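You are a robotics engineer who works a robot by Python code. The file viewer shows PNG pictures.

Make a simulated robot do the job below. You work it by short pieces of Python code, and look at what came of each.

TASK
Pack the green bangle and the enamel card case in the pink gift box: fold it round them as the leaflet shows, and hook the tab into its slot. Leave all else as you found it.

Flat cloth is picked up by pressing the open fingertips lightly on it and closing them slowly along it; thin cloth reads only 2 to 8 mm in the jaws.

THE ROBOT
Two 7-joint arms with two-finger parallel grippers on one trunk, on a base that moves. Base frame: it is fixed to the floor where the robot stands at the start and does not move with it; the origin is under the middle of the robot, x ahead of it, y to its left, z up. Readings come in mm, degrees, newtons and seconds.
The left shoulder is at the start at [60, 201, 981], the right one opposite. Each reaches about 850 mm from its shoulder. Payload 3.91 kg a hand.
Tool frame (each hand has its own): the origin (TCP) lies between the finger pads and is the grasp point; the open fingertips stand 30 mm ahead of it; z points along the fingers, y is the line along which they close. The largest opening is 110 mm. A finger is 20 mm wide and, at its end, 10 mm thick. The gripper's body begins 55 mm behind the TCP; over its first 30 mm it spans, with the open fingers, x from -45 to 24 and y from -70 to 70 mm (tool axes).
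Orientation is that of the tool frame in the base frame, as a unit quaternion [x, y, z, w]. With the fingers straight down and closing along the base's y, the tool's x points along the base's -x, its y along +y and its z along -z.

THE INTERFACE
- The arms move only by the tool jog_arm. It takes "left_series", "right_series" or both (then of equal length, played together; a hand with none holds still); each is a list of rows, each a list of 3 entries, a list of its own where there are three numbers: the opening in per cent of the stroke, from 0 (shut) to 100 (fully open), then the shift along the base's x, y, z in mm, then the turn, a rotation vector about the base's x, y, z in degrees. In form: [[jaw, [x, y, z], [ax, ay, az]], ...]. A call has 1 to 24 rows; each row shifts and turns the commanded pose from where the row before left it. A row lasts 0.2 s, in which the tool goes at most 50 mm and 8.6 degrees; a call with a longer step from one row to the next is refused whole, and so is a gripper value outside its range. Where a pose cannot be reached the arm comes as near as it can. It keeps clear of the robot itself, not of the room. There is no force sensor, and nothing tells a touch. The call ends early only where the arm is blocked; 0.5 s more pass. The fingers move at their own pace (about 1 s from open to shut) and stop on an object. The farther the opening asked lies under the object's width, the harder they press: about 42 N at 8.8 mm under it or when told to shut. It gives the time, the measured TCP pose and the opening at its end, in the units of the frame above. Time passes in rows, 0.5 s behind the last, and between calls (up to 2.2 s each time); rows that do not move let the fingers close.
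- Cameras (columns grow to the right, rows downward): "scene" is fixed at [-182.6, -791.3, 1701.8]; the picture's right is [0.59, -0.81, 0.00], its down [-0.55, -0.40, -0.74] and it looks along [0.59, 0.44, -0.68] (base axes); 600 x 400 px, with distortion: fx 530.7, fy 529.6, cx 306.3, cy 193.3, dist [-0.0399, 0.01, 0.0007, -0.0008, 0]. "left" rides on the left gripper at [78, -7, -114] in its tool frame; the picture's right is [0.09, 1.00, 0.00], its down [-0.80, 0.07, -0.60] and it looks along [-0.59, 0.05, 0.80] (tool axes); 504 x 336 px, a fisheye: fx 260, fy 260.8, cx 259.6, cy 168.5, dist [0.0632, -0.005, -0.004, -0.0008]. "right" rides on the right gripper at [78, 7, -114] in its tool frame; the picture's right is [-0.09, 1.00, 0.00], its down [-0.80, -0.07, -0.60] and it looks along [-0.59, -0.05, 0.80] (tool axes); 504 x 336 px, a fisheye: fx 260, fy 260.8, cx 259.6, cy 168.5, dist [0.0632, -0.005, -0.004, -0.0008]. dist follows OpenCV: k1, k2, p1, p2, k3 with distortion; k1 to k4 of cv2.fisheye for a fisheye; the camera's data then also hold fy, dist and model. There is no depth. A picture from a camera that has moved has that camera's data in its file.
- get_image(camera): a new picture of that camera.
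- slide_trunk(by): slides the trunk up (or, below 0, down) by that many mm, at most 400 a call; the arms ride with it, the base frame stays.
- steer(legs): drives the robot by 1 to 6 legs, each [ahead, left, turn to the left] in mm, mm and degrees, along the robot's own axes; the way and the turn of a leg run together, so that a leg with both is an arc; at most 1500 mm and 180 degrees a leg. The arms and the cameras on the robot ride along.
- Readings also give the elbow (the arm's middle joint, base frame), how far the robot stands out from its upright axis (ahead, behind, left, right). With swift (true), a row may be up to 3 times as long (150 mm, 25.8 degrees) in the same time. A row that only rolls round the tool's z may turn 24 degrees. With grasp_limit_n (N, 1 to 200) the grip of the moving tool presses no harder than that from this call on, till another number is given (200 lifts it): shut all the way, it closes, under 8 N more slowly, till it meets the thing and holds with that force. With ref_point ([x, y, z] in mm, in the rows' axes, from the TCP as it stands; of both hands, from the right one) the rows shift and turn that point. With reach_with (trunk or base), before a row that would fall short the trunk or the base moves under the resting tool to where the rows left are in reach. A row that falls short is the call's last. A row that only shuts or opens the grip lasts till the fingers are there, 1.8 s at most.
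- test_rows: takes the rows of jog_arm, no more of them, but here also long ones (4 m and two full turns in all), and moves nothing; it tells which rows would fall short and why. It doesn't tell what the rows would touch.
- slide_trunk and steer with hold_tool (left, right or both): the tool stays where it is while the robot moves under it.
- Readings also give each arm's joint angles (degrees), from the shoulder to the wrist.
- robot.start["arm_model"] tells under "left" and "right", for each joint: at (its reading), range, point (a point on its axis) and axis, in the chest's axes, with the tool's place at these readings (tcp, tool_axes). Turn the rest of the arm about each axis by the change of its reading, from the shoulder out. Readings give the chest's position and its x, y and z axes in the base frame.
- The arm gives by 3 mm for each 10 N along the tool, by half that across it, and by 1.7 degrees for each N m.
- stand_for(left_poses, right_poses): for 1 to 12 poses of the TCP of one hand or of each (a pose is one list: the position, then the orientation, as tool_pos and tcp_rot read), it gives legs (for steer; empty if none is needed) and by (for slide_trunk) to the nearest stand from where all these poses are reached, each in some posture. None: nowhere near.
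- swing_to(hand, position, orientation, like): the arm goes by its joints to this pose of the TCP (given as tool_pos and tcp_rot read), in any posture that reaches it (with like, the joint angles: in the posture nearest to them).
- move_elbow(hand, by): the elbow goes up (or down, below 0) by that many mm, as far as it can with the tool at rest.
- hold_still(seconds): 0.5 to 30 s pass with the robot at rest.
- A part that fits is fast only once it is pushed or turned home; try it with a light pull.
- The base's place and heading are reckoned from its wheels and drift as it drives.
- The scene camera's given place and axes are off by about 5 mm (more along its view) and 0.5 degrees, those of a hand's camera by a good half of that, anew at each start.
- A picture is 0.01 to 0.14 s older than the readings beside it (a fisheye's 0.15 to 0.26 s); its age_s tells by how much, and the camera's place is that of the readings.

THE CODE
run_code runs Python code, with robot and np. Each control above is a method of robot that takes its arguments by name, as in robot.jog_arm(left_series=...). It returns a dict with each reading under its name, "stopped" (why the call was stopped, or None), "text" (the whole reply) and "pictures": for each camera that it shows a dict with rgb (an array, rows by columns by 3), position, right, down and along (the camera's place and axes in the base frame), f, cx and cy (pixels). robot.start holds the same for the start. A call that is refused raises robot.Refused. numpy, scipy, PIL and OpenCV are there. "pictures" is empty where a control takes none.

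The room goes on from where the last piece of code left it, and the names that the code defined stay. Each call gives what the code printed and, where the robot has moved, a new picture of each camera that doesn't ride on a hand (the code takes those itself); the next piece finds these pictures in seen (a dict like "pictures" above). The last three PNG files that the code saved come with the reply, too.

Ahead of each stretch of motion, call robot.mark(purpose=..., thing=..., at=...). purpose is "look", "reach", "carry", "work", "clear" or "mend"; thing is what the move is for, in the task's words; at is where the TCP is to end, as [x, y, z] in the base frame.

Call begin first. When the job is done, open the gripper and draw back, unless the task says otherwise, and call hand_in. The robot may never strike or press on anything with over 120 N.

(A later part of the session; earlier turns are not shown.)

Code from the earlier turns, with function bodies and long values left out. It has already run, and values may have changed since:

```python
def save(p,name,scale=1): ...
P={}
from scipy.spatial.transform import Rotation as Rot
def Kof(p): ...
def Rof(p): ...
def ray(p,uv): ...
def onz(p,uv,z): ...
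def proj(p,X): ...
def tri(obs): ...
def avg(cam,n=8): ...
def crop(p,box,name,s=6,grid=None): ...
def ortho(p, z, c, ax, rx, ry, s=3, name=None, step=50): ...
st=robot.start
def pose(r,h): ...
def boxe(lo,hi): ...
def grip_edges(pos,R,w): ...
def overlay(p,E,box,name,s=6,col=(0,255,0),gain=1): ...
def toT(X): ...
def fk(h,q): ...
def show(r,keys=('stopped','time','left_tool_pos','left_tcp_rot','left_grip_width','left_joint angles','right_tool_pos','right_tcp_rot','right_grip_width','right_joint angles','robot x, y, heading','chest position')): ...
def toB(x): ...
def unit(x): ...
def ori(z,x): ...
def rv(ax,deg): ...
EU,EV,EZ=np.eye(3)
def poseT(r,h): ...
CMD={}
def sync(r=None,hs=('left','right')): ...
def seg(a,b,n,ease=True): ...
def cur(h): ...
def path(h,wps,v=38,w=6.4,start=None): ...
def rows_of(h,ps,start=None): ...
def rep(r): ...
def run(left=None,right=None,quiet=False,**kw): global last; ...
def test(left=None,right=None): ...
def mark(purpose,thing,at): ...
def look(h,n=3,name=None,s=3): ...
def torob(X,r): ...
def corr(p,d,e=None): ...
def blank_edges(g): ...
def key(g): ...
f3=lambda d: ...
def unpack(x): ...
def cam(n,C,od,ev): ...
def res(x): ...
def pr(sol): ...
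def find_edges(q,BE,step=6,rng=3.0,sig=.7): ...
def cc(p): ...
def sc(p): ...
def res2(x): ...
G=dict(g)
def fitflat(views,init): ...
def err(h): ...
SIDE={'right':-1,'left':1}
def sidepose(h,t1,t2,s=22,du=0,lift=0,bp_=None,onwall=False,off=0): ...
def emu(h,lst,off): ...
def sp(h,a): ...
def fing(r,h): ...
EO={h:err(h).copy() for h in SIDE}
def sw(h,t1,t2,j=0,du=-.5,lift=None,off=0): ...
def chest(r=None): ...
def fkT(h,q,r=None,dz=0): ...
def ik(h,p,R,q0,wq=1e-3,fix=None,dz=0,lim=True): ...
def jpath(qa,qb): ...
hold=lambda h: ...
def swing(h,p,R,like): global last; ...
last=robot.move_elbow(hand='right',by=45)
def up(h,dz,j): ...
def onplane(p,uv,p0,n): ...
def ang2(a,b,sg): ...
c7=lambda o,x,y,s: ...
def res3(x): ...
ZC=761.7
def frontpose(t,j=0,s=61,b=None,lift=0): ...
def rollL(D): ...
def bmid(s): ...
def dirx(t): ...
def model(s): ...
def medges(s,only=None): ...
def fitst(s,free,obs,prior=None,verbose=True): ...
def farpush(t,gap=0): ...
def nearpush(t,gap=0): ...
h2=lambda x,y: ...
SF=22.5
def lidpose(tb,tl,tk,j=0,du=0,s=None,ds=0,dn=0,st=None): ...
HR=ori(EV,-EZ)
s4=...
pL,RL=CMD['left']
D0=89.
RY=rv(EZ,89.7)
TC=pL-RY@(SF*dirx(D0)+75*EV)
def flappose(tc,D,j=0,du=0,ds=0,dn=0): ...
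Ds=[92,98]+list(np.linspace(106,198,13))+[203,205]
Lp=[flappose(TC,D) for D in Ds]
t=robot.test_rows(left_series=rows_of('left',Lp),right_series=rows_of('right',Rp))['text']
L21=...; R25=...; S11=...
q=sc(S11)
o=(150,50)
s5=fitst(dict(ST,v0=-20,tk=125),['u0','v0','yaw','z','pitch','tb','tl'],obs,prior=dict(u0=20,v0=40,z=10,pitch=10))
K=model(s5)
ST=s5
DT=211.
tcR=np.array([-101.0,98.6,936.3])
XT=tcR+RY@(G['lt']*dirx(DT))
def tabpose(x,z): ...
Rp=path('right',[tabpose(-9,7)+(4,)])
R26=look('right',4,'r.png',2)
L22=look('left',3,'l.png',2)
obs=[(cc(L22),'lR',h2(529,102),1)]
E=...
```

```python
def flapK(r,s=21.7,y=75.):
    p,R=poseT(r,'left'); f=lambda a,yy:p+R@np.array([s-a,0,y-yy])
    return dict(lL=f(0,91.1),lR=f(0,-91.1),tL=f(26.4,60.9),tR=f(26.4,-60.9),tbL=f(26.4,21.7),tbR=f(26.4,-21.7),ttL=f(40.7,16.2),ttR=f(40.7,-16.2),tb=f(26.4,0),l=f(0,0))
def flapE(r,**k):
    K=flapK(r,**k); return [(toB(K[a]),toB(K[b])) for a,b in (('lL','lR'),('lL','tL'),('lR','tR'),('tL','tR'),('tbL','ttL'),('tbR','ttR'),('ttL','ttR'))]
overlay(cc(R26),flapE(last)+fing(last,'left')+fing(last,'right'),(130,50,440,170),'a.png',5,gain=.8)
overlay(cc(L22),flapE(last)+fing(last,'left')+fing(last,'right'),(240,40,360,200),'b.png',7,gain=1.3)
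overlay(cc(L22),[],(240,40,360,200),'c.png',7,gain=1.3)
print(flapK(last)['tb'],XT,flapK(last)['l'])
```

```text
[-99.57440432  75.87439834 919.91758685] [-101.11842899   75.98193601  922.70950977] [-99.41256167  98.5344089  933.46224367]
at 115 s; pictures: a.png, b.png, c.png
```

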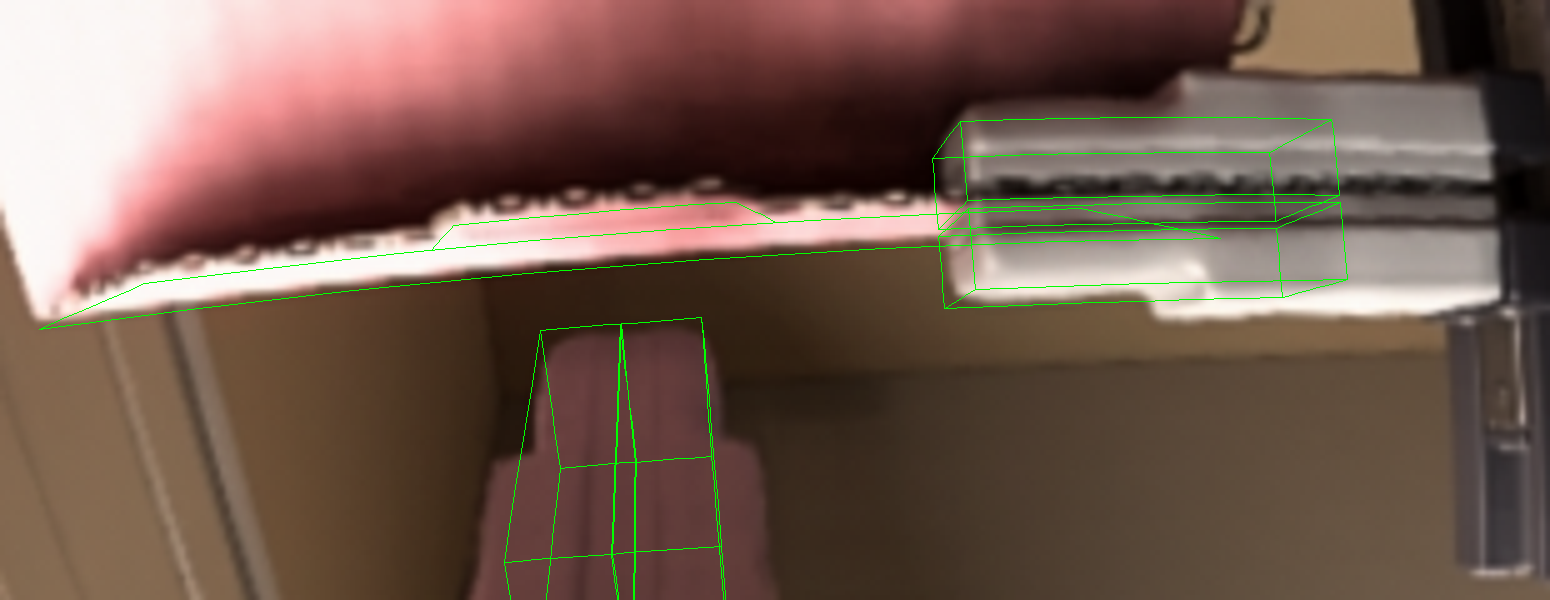

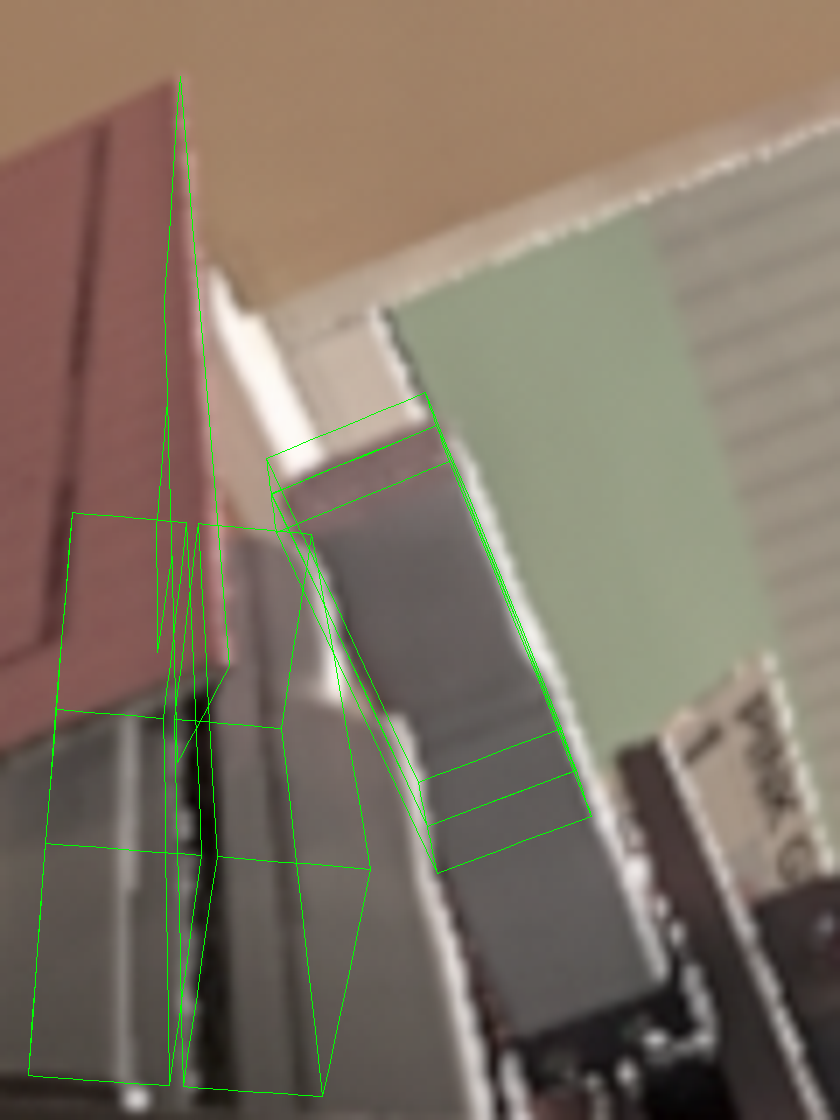

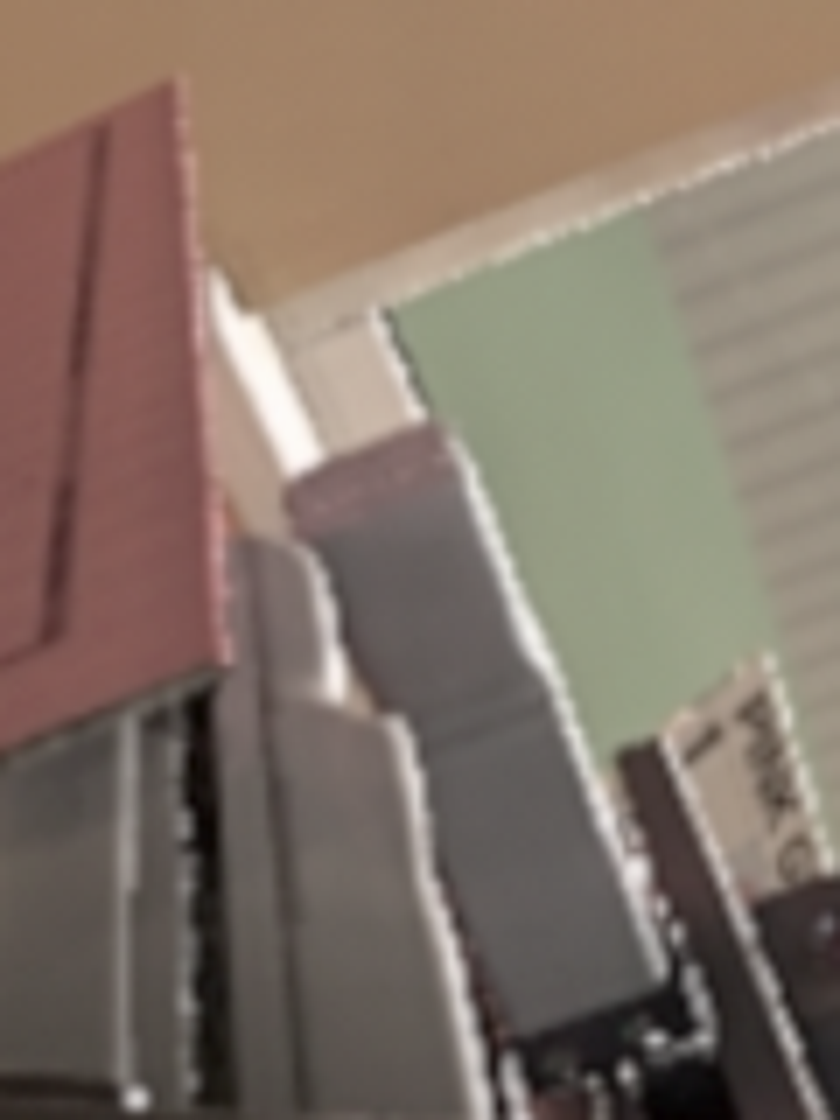

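```python
XT=np.array([-100,77.9,917.9]); EO['right']=np.array([-1.5,1,-.5])
stroke=[(-8.5,0),(-8.3,-7),(-8,-13),(-4.5,-21),(-.7,-27),(5,-27),(10,-27),(14,-27),(14,-27)]
mark('work','tab',tabpose(14,-27)[0])
run(hold('left'),[tabpose(*a) for a in stroke])
R27=look('right',3); L23=look('left',3)
overlay(cc(R27),flapE(last)+fing(last,'left')+fing(last,'right'),(130,80,440,220),'a.png',5,gain=1)
overlay(cc(L23),flapE(last)+fing(last,'left')+fing(last,'right'),(200,40,360,200),'b.png',6,gain=1.3)
```

```text
left T [-175.9   78.8  923.4] err [ 0.8 -3.3  0.6] [ 0.  -0.1  0.3] w 1.0 q [-20.2, 49.3, -2.4, 125.0, 18.6, -84.2, -141.3]
right T [-100.7   62.1  899.7] err [-2.2  1.2 -1.7] [-0.1 -0.  -0.2] w 0.1 q [1.4, 70.9, 10.1, 60.5, 68.0, 69.4, -127.2]
t 117.4 chest [-714.2   -5.6  978.1]
at 117 s; pictures: scene, a.png, b.png
```

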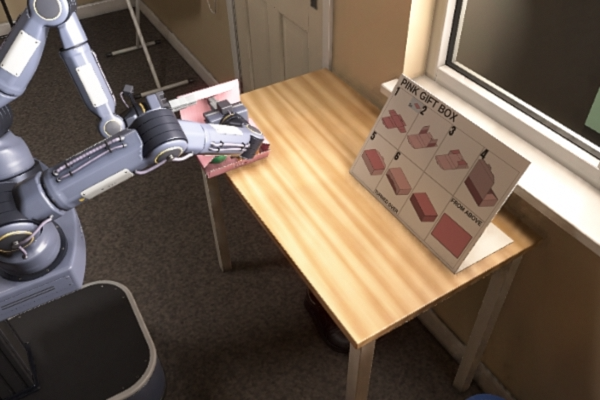

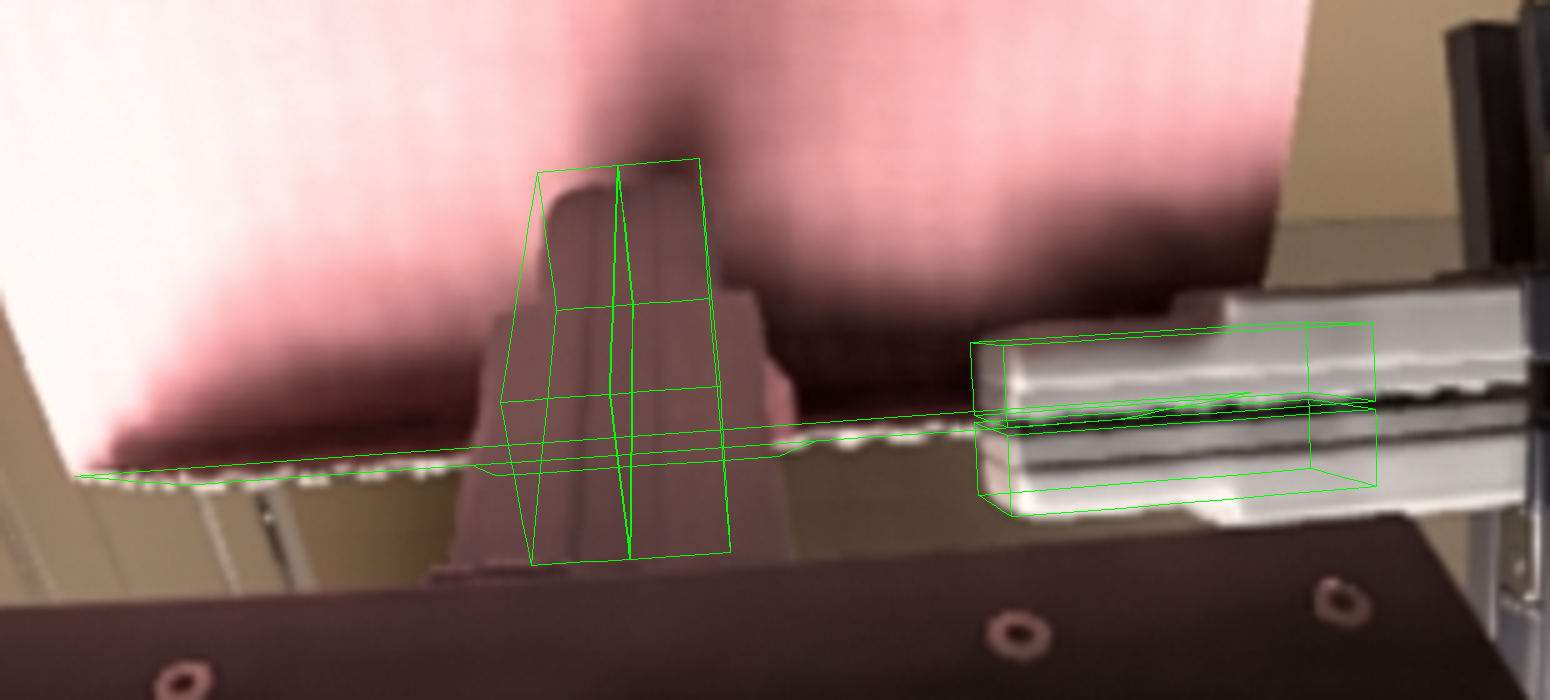

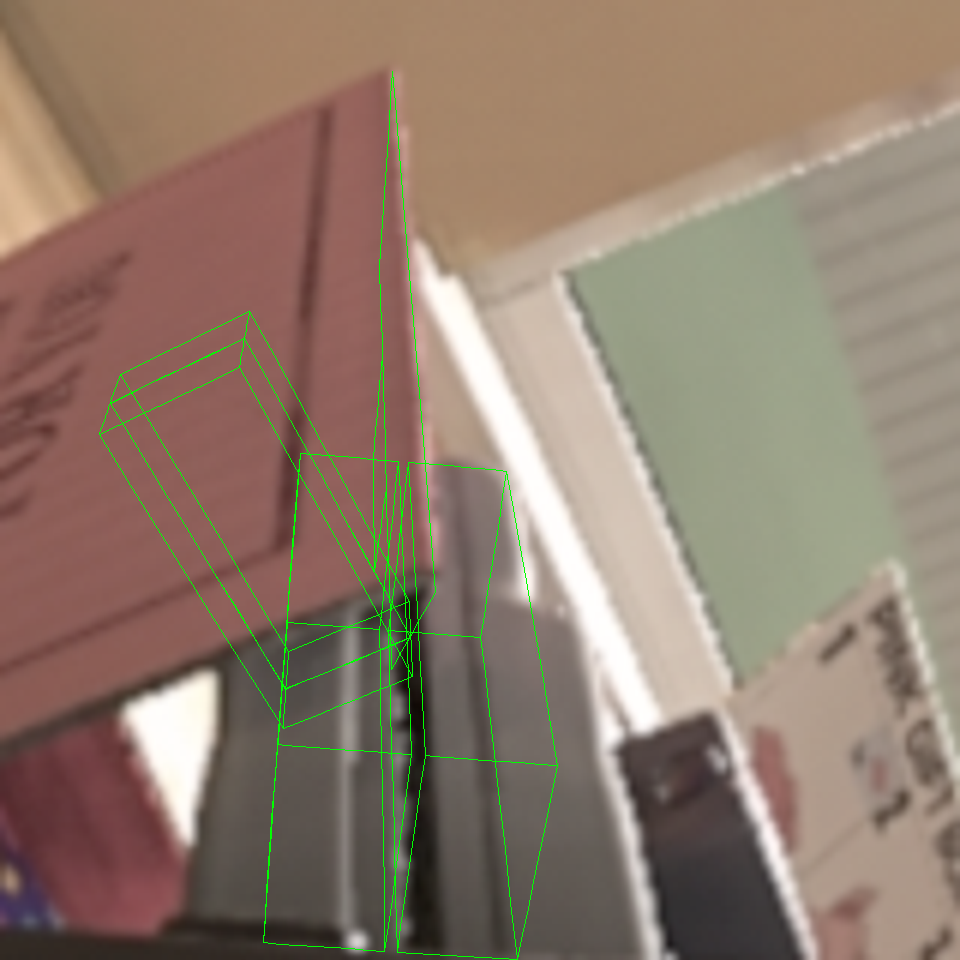

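```python
def tabK(r,tt):
    p,R=poseT(r,'left'); K=flapK(r); d=R@np.array([-np.cos(np.radians(tt)),-np.sin(np.radians(tt)),0])
    return K['tb']+14.3*d-16.2*R[:,2],K['tb']+14.3*d+16.2*R[:,2]
for tt in (90,100,110,120,130): print(tt,(proj(cc(R27),toB(np.array(tabK(last,tt))))).round(1).tolist(),tabK(last,tt)[0].round(1))
print(proj(cc(R27),[toB(flapK(last)['tbL'])]),flapK(last)['tb'])
overlay(R27,[],(260,130,330,185),'a.png',16,gain=1.2)
```

```text
90 [[282.3, 145.4], [230.6, 149.3]] [-117.1   82.2  908.8]
100 [[282.1, 145.8], [231.2, 149.6]] [-117.1   84.2  910.3]
110 [[282.0, 146.7], [231.9, 150.5]] [-117.1   85.9  912.1]
120 [[282.0, 148.3], [232.5, 152.0]] [-117.1   87.3  914.1]
130 [[282.0, 150.4], [233.1, 154.0]] [-117.1   88.3  916.4]
[[292.57325702 167.74388386]] [-100.88632693   74.79643517  921.07743567]
at 117 s; pictures: a.png
```

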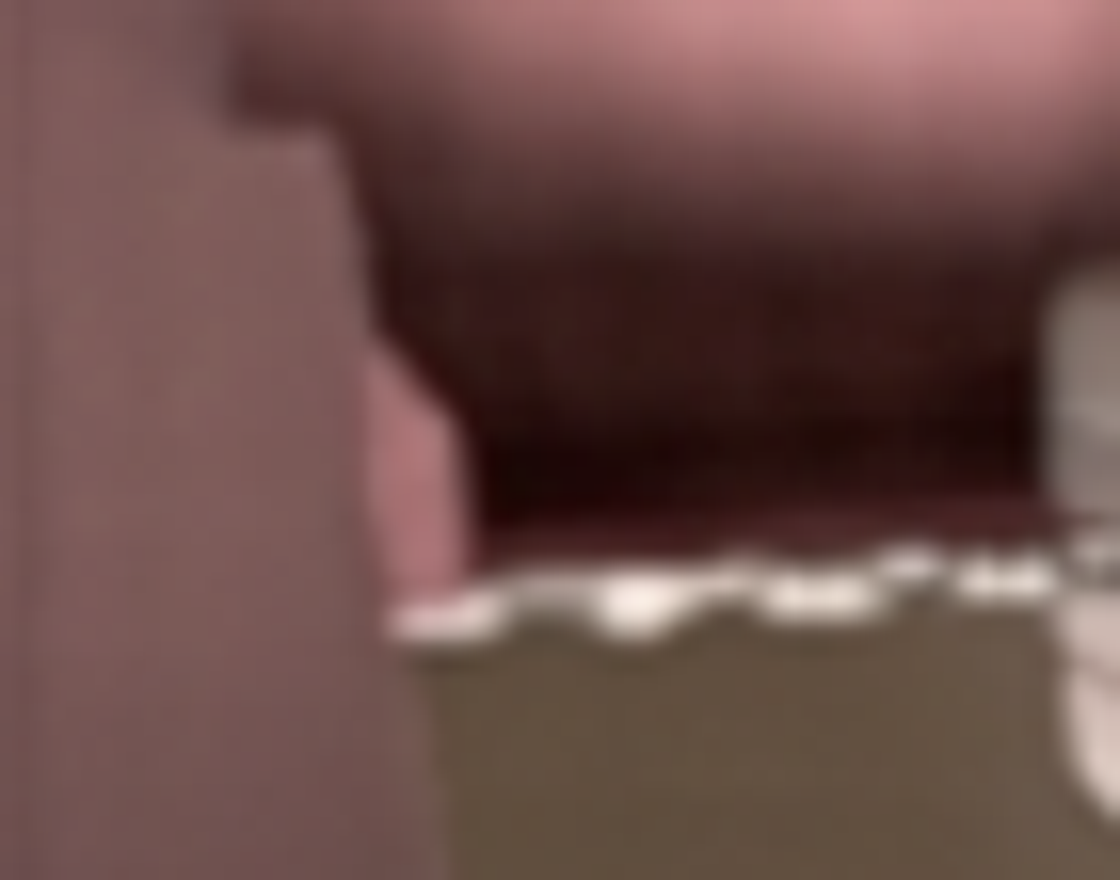

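```python
run(hold('left'),[tabpose(14,-24),tabpose(14,-21)])
R28=look('right',3)
overlay(cc(R28),flapE(last)+fing(last,'left')+fing(last,'right'),(130,80,440,220),'a.png',5,gain=1)
print(flapK(last)['tb'],proj(cc(R28),[toB(flapK(last)[k]) for k in ('lR','tR')]))
```

```text
left T [-175.9   78.3  923.4] err [ 0.8 -3.9  0.6] [ 0.  -0.1 -0.1] w 1.0 q [-20.2, 49.3, -2.4, 125.0, 18.4, -84.2, -141.2]
right T [-99.7  62.7 907.4] err [-1.2  1.8  0. ] [-0.2 -0.1 -0.2] w 0.1 q [1.2, 70.3, 10.2, 60.6, 67.9, 69.2, -126.6]
t 118.1 chest [-714.2   -5.6  978.1]
[-100.90080298   73.79424856  921.10071021] [[143.18040395 171.45358564]
 [165.51536682 172.5407376 ]]
at 118 s; pictures: scene, a.png
```

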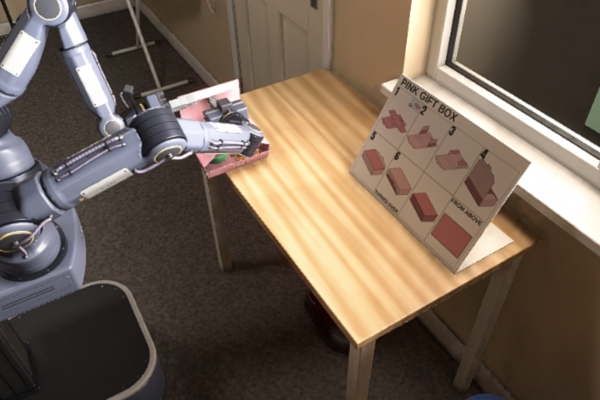

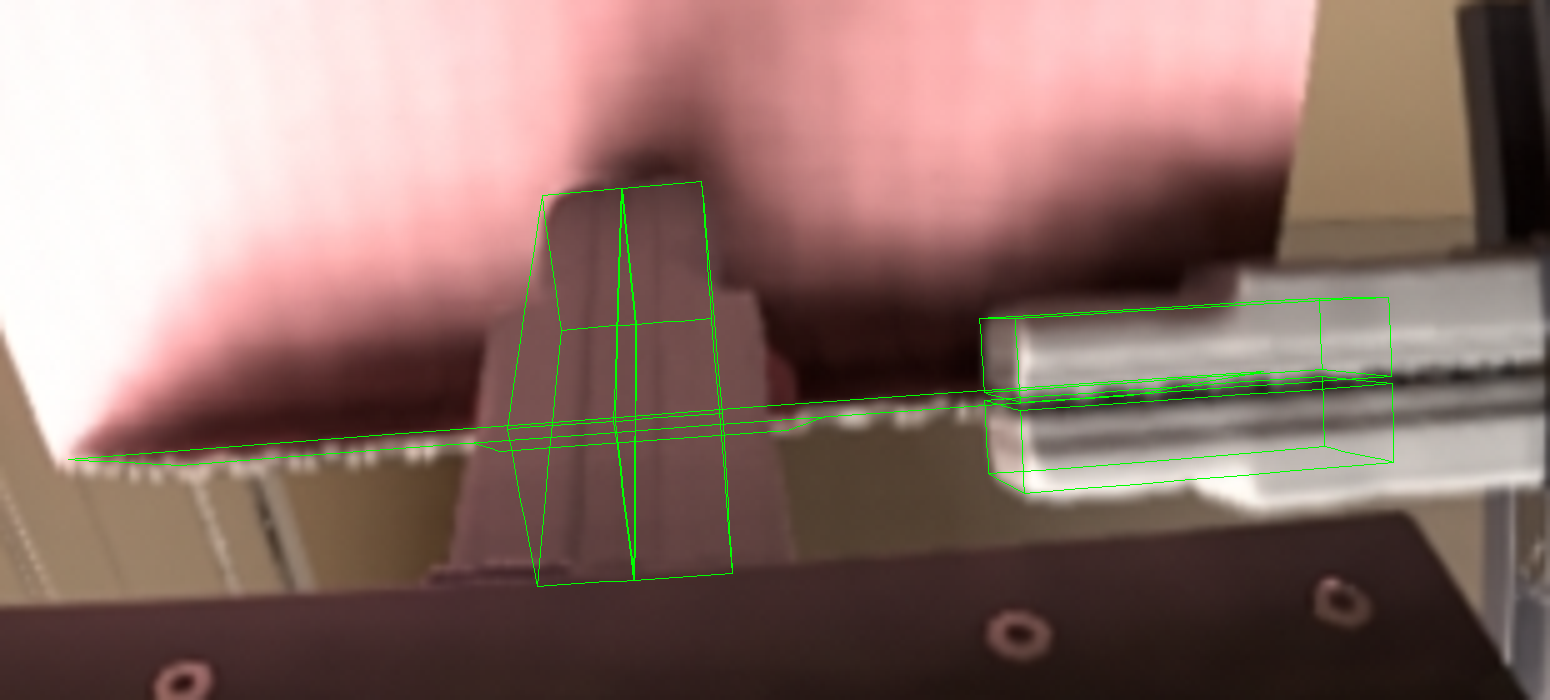

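```python
MNT={}
for h in SIDE:
    p,R=pose(st,h); q=P[h]; MNT[h]=(R.T@(q['position']-p),Rof(q)@R)
print(MNT)
def now(n=3):
    V={h:look(h,n) for h in SIDE}; r=dict(last)
    for h,q in V.items():
        R=Rof(q).T@MNT[h][1]; r[h+'_tool_pos']=q['position']-R@MNT[h][0]; r[h+'_tcp_rot']=Rot.from_matrix(R).as_quat()
        p,Rt=poseT(r,h); print(h,'now',p.round(1),'err',(p-CMD[h][0]).round(1),np.degrees(Rot.from_matrix(Rt@CMD[h][1].T).as_rotvec()).round(1))
    return V['left'],V['right'],r
print(robot.get_image(camera='right').keys())
L24,R29,rn=now()
overlay(cc(R29),flapE(rn)+fing(rn,'left')+fing(rn,'right'),(130,80,440,220),'a.png',5,gain=1)
print(flapK(rn)['tb'])
for q in (R25,R26,R27,R28,R29):
    R=Rof(q).T@MNT['right'][1]; print(toT(q['position']-R@MNT['right'][0]).round(1),poseT(q['r'],'right')[0].round(1))
```

```text
{'right': (array([  78.22964377,    6.5       , -114.74377036]), array([[-0.08843196,  0.99608205, -0.00057401],
       [-0.80122113, -0.0714746 , -0.59408424],
       [-0.59179768, -0.05207612,  0.80440263]])), 'left': (array([  79.3,   -5.8, -113.9]), array([[ 0.0889988 ,  0.99603173, -0.00011515],
       [-0.80101772,  0.07150493, -0.59435482],
       [-0.59198802,  0.0529891 ,  0.80420292]]))}
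dict_keys(['stopped', 'text', 'taken', 'pictures'])
right now [-101.7   62.7  906.9] err [-3.2  1.8 -0.5] [-0.  -0.2 -0.3]
left now [-175.7   80.4  922.2] err [ 0.9 -1.8 -0.6] [ 0.1 -0.1  0.1]
[-100.75569349   76.12520094  919.93164663]
[[-102.4  -11.8  961.3]] [-102.3  -12.8  961.2]
[[-101.9   39.5  940.1]] [-101.3   39.2  939.4]
[[-101.5   62.6  901.7]] [-100.7   62.1  899.7]
[[-100.5   62.5  905.9]] [-99.7  62.7 907.4]
[[-101.7   62.7  906.9]] [-99.7  62.7 907.4]
at 118 s; pictures: a.png
```

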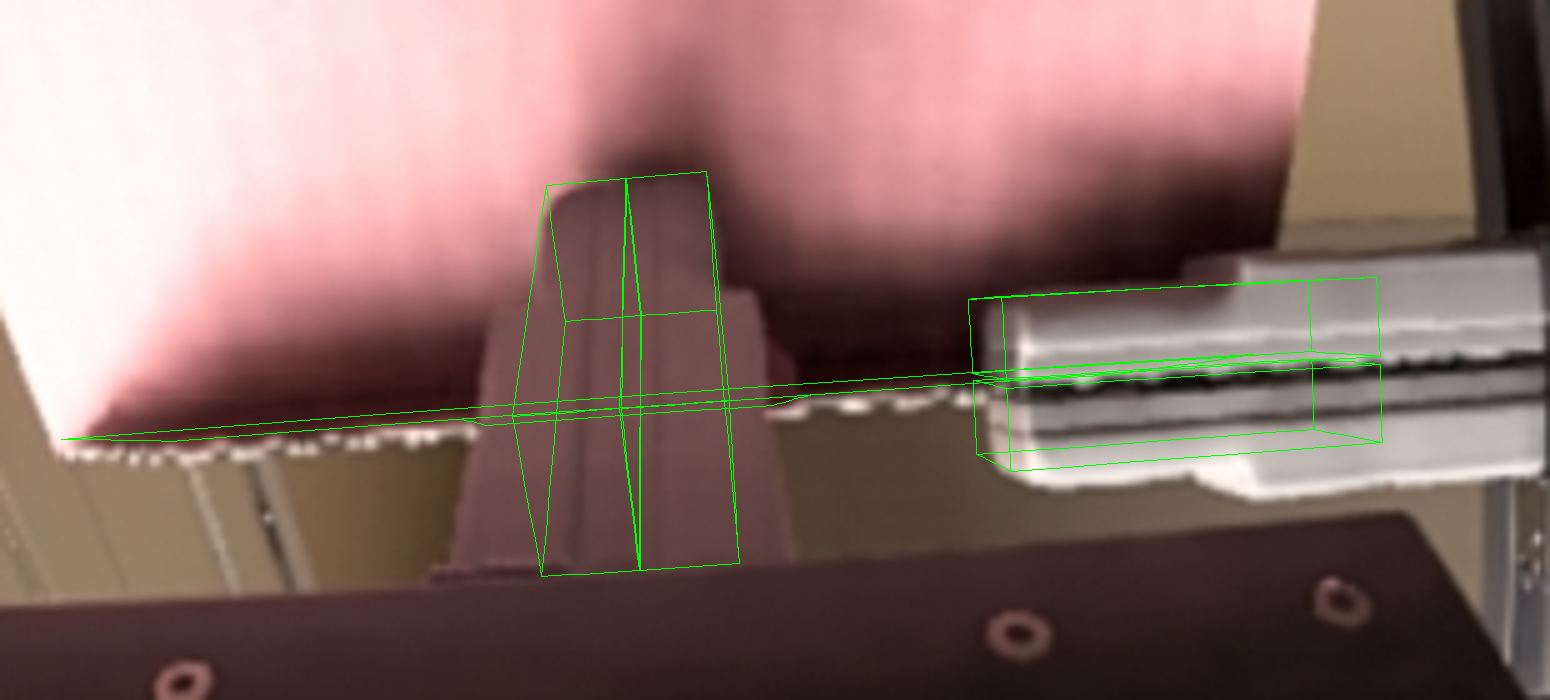

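```python
TL=35; RW=ori([0,np.cos(np.radians(TL)),-np.sin(np.radians(TL))],-EZ)
EO['right']=np.array([-1.7,1,0]); EO['left']=np.array([.5,-2,-.2])
def epose(u,v,z,j=0): # upper front edge of the right fingertips
    return (np.array([u,v,z])-30*RW[:,2]+9.7*RW[:,0]-EO['right'],RW,j)
Rp=[tabpose(13,-27),tabpose(0,-32)]
Rp+=path('right',[(epose(-70,-85,860)[0],rv(EU,10)@RW,0,5),epose(-55,-108,797)+(3,)],start=Rp[-1])
t=robot.test_rows(right_series=rows_of('right',Rp))['text']; print(t)
if 'every row' in t:
    mark('reach','pink gift box',Rp[-1][0]); run(hold('left'),Rp)
    L25,R30,rn=now(); S12=avg('scene',5); save(R30,'r.png',3); save(L25,'l.png',2); overlay(sc(S12),[],(150,50,300,190),'a.png',8)
```

```text
every row is in reach
left T [-176.1   78.4  923. ] err [ 0.5 -3.7  0.2] [0.1 0.  0.1] w 1.0 q [-20.2, 49.3, -2.4, 125.1, 18.4, -84.2, -141.2]
right T [ -56.2 -138.3  805.8] err [-2.9  0.9 -0.5] [ 0.4  0.1 -0.1] w 0.1 q [7.6, 72.2, -9.0, 40.7, 44.0, 79.5, -114.1]
t 121.0 chest [-714.2   -5.9  978.4]
right now [ -56.2 -138.6  806. ] err [-2.9  0.5 -0.2] [ 0.4  0.2 -0. ]
left now [-176.    80.1  922.1] err [ 0.7 -2.1 -0.7] [ 0.1 -0.   0.1]
at 121 s; pictures: scene, r.png, l.png, a.png
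```

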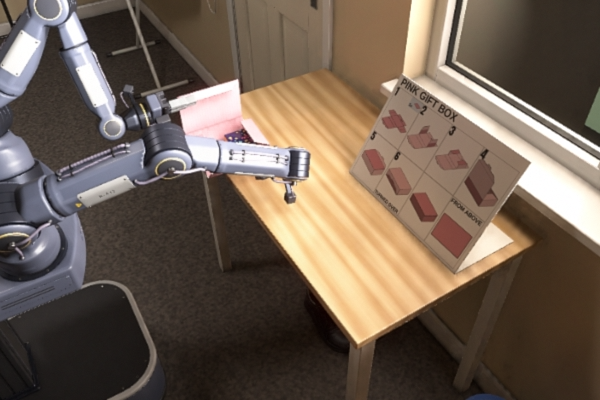

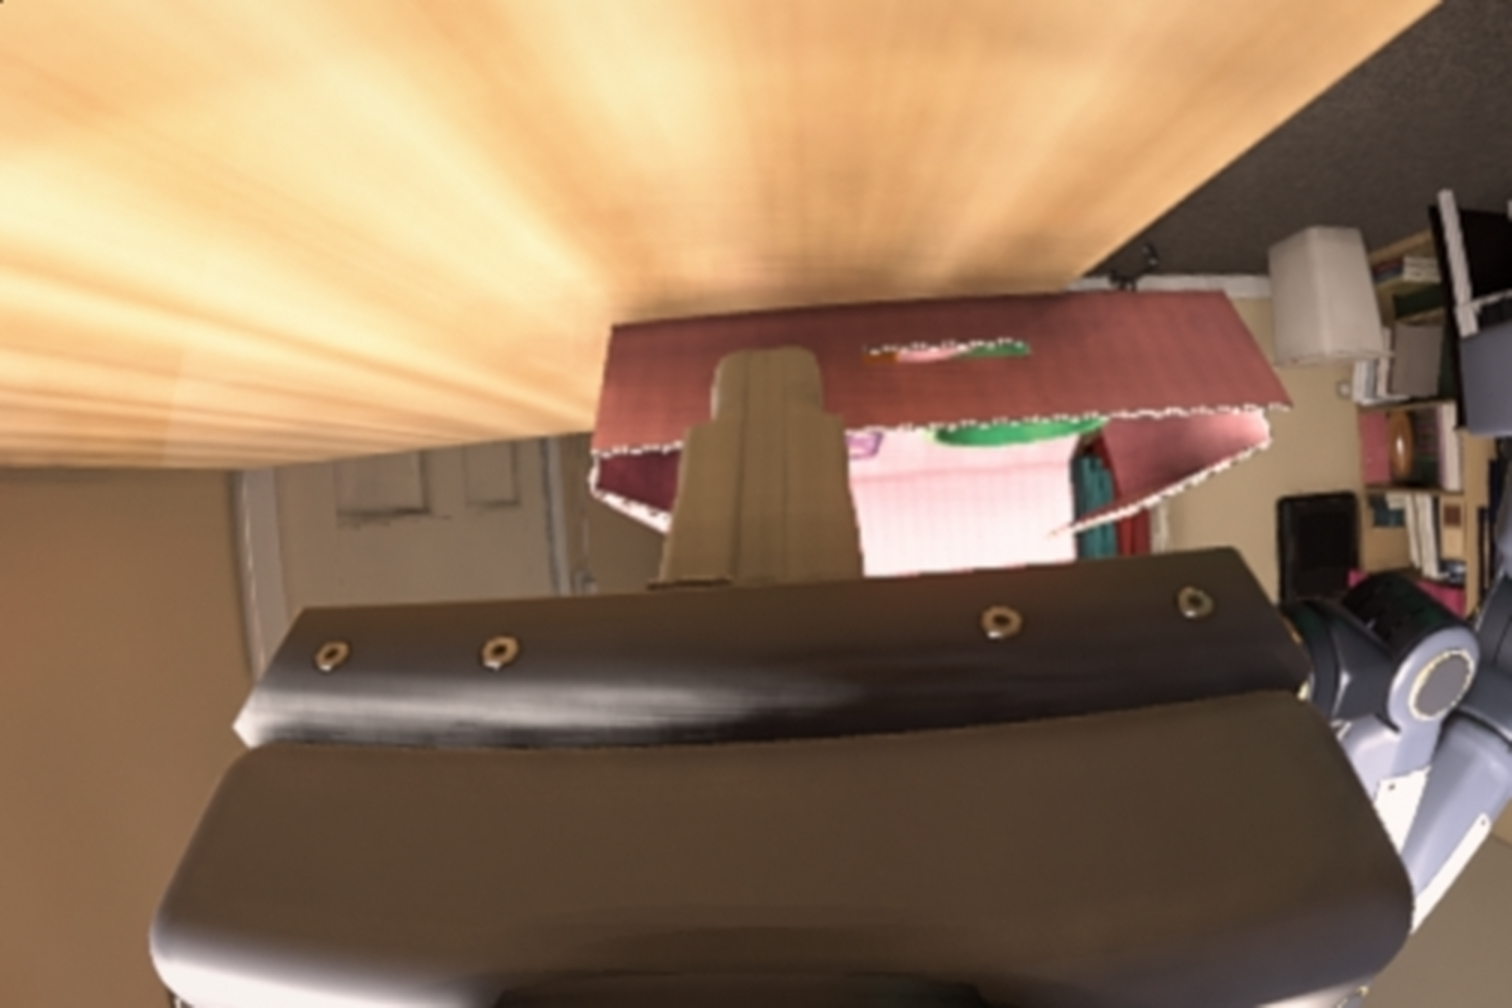

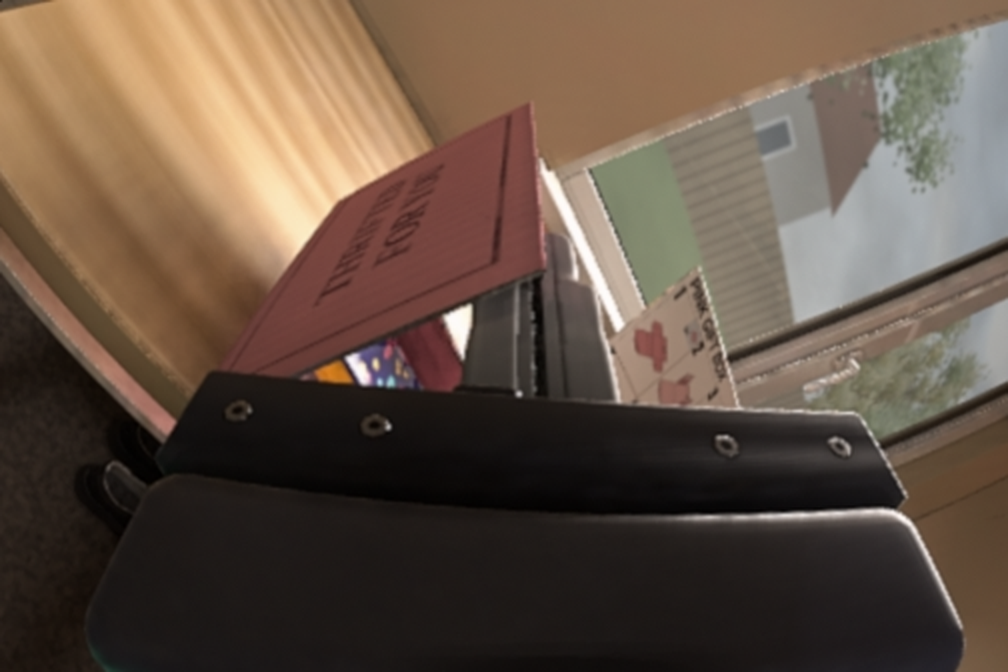

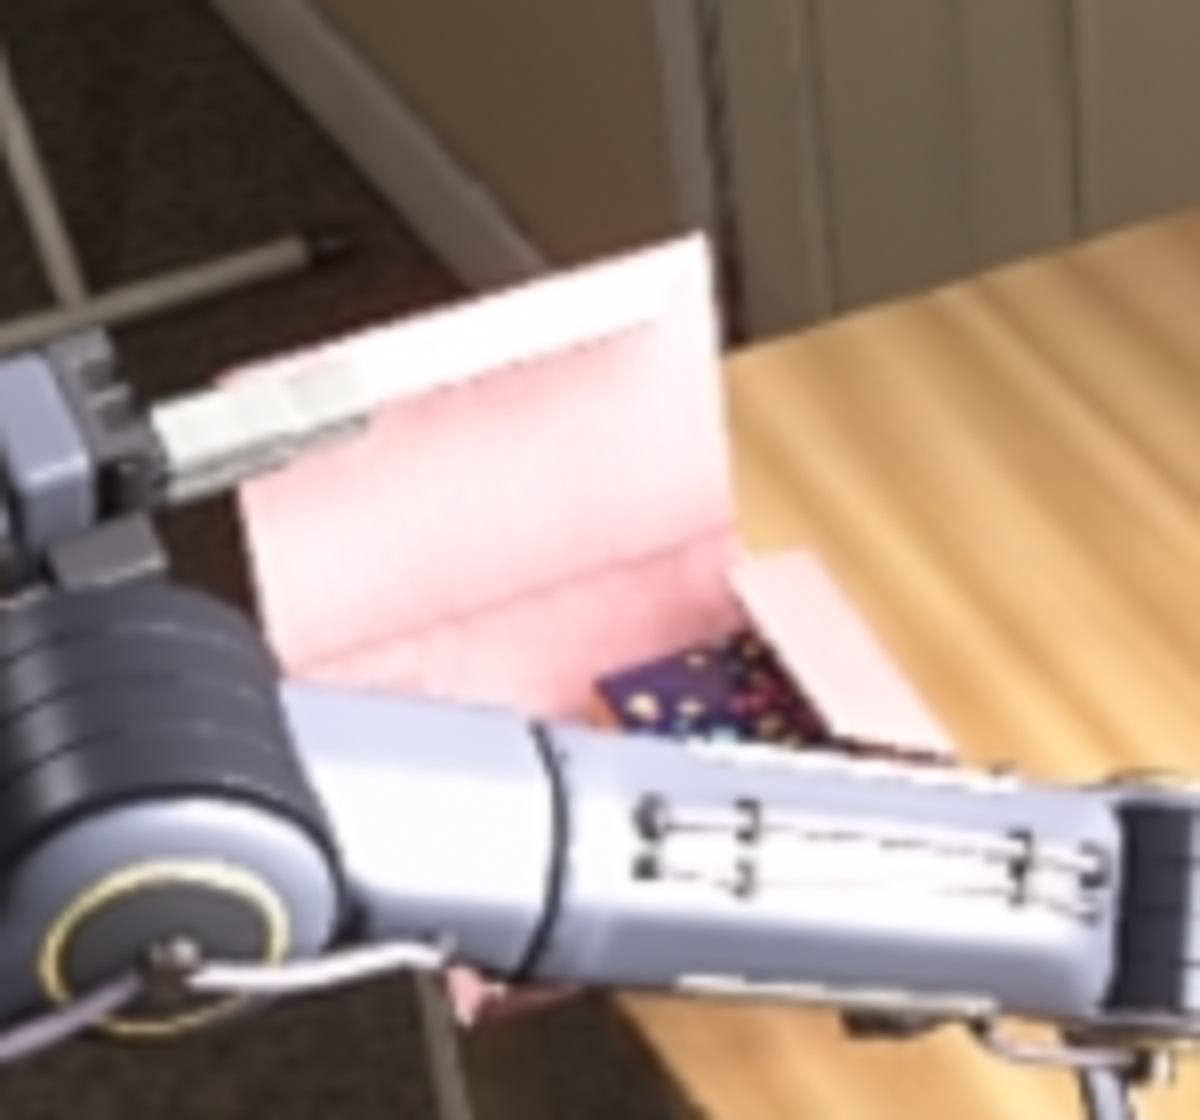

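```python
h3=lambda x,y:np.array([x/3-1/3,y/3-1/3])
obs=[(cc(R30),n,h3(*p),1.) for n,p in dict(bfR=(612,326),bfL=(1224,292),ftR=(592,456),ftL=(1292,406),stfR=(594,492),stfL=(1269,443),sfbL=(1049,537)).items()]
obs+=[(cc(L25),n,h2(*p),1.5) for n,p in dict(lR=(529,102),lL=(544,271),kR=(337,203)).items()]
q=sc(S12); obs+=[(q,n,c7((150,50),*p,8),.8) for n,p in dict(kR=(735,523),stbR=(807,550),sfbR=(727,568),bfL=(466,1022)).items()]
ST=fitst(dict(ST,v0=0,tk=123,tt=90),['u0','v0','yaw','z','pitch','tb','tl','tf','sl','sr'],obs,prior=dict(u0=20,v0=40,z=10,pitch=10))
K=model(ST); print({k:K[k].round(1) for k in ('bfL','bfR','bbL','kL','lL','ftL')},ST['pitch']+ST['tb']+ST['tl'])
overlay(cc(R30),medges(ST),(190,85,440,190),'a.png',6)
overlay(cc(R30),medges(ST,lambda a,b:a[:2] in('s0','s1')),(275,100,355,135),'b.png',18)
```

```text
{'u0': (-101.2, 0.5), 'v0': (-2.2, 0.9), 'yaw': (89.7, 0.3), 'z': (771.5, 0.8), 'pitch': (9.3, 0.8), 'tb': (27.9, 3.1), 'tl': (51.8, 2.8), 'tf': (59.8, 1.5), 'sl': (80.1, 1.3), 'sr': (80.1, 1.1)} res [ 0.5  1.1 -0.6  0.3  0.2 -0.3 -0.   0.2 -0.8 -0.3  0.4 -0.6 -0.6  0.4  0.3 -0.  -0.6  0.3  1.3  0.5 -0.2  0.1 -0.  -0.7 -1.5  0.5 -0.1  0.9]
{'bfL': array([-192.7,  -62. ,  761.6]), 'bfR': array([-10.4, -62.9, 761.6]), 'bbL': array([-192.1,   58.5,  781.4]), 'kL': array([-191.9,   97.7,  811.2]), 'lL': array([-191.9,   99.9,  935.1]), 'ftL': array([-192.8,  -92.7,  798.8])} 88.9664946249299
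at 121 s; pictures: a.png, b.png
```

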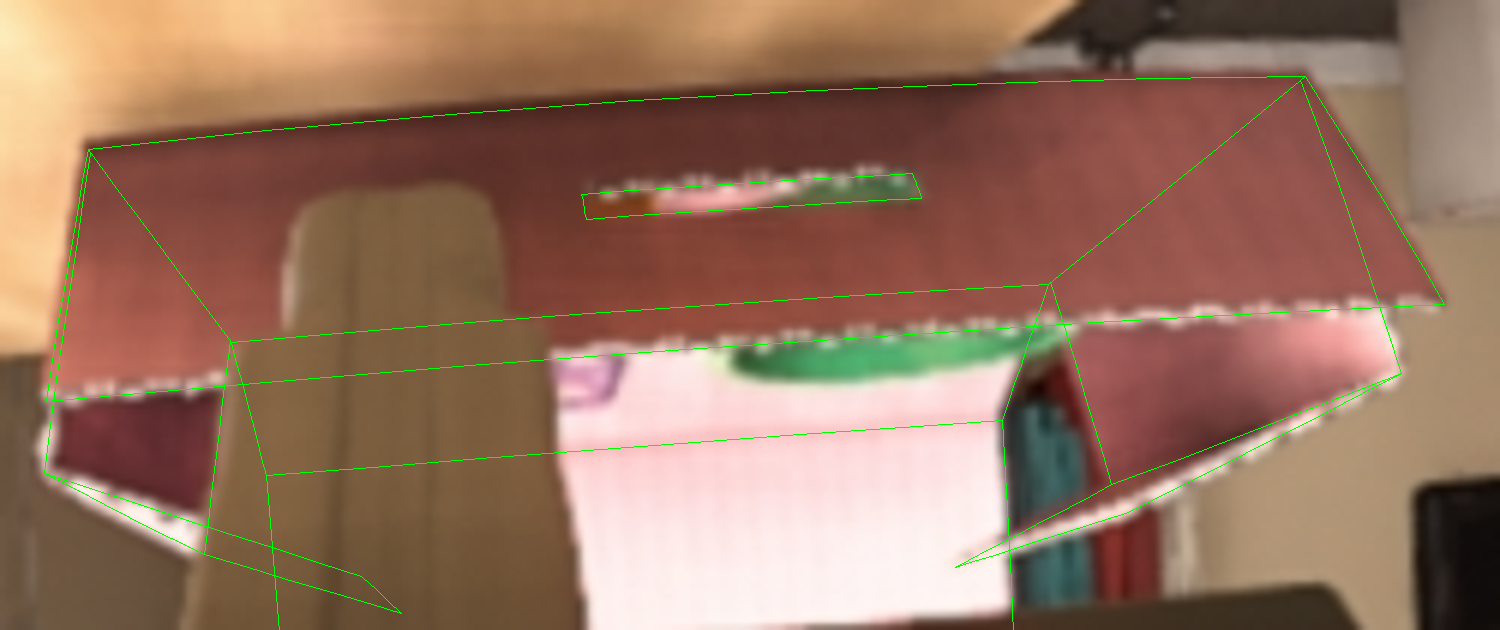

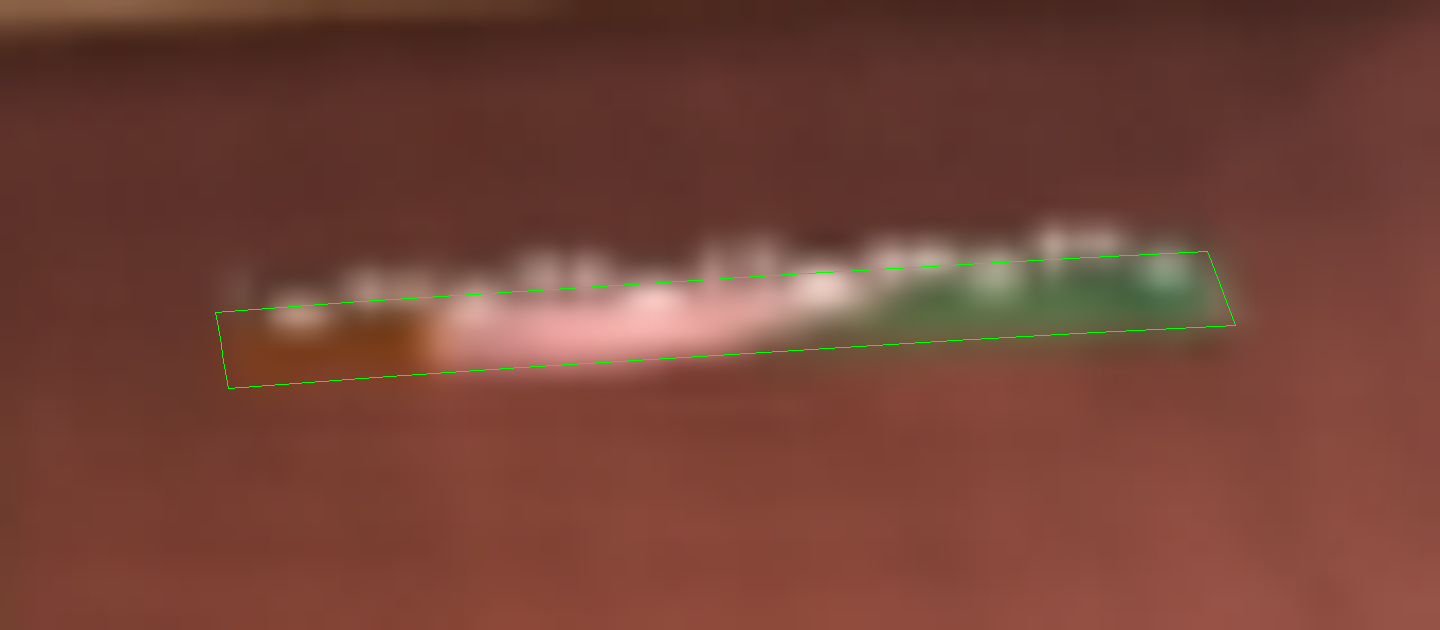

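```python
G['s1']=25.5
def tuck(vf,pitch,tb,tl):
    p=2*G['b']*dirx(pitch)+G['hb']*dirx(pitch+tb)+G['ll']*dirx(pitch+tb+tl); return np.array([-101.2,vf+p[0],ZC+p[2]])
OFFL=TC-tuck(-62.4,9.3,27.9,51.8); print(OFFL)
OFFL=np.array([OFFL[0],1.8,-.3])
n=14; Lp=[];Rp=[]
for i in range(1,n+1):
    s=i/n; s=.6*s+.4*(.5-.5*np.cos(np.pi*s))
    vf=-62.4+14.4*s; pt=9.3*max(0,1-s/.45); tb=27.9+(88-27.9)*s; tl=51.8+(63-51.8)*s
    Lp.append(flappose(tuck(vf,pt,tb,tl)+OFFL,211+4*s))
    tw=60-pt+10*s; Rp.append(epose(-55,vf-.8-30/np.tan(np.radians(tw)),ZC+30))
Lp=[cur('left')]*2+Lp; Rp=path('right',[epose(-55,-88,ZC+30)+(2,)])+Rp
extra=[flappose(tuck(-48,0,90,79)+OFFL,222),flappose(tuck(-48,0,90,79)+OFFL,222,ds=20),flappose(tuck(-48,0,90,79)+OFFL,222,ds=20,du=-40)]
t=robot.test_rows(left_series=rows_of('left',Lp+extra),right_series=rows_of('right',Rp+[epose(-55,-49,ZC+30),epose(-55,-80,860),epose(-55,-10,845)]))['text']; print(t)
print([np.linalg.norm(r[1]).round() for r in rows_of('left',Lp)])
```

```text
[-0.37250753  1.58132011 -0.75820822]
every row is in reach
[0.0, 0.0, 5.0, 7.0, 8.0, 9.0, 10.0, 11.0, 13.0, 15.0, 15.0, 14.0, 13.0, 12.0, 10.0, 8.0]
at 121 s; pictures: scene
```

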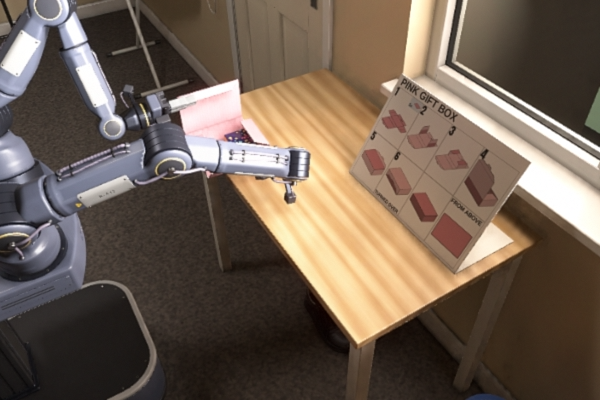

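```python
mark('work','pink gift box',Lp[-1][0]); run(Lp,Rp)
print(toT(last['left_elbow']),toT(last['right_elbow']))
L26,R31,rn=now(); S13=avg('scene',5)
s6=dict(ST,v0=-48+61.1,z=ZC,pitch=0,tb=88,tl=63,tk=64,tf=70,tt=90)
save(R31,'r.png',3); overlay(cc(L26),medges(s6),(0,0,504,336),'l.png',2); overlay(sc(S13),medges(s6),(150,80,300,190),'a.png',8)
```

```text
left T [-175.8  -49.9  857.6] err [ 0.9 -1.1 -0.2] [0.2 0.1 0.1] w 1.0 q [-31.0, 70.1, 4.1, 107.5, 32.1, -90.0, -149.6]
right T [-55.8 -91.9 802.3] err [-2.5 -1.1  1.3] [ 0.1 -0.2  0.2] w 0.1 q [3.8, 72.8, -7.7, 43.4, 44.2, 74.3, -113.2]
t 124.6 chest [-713.8   -6.3  978.5]
[[-384.48726343   81.44319651 1143.        ]] [[-337.4026295  -263.91355707 1065.        ]]
right now [-56.6 -91.1 800.7] err [-3.3 -0.2 -0.3] [ 0.2 -0.1  0.2]
left now [-176.3  -51.2  857.2] err [ 0.3 -2.3 -0.6] [0.1 0.1 0.1]
at 125 s; pictures: scene, r.png, l.png, a.png
```

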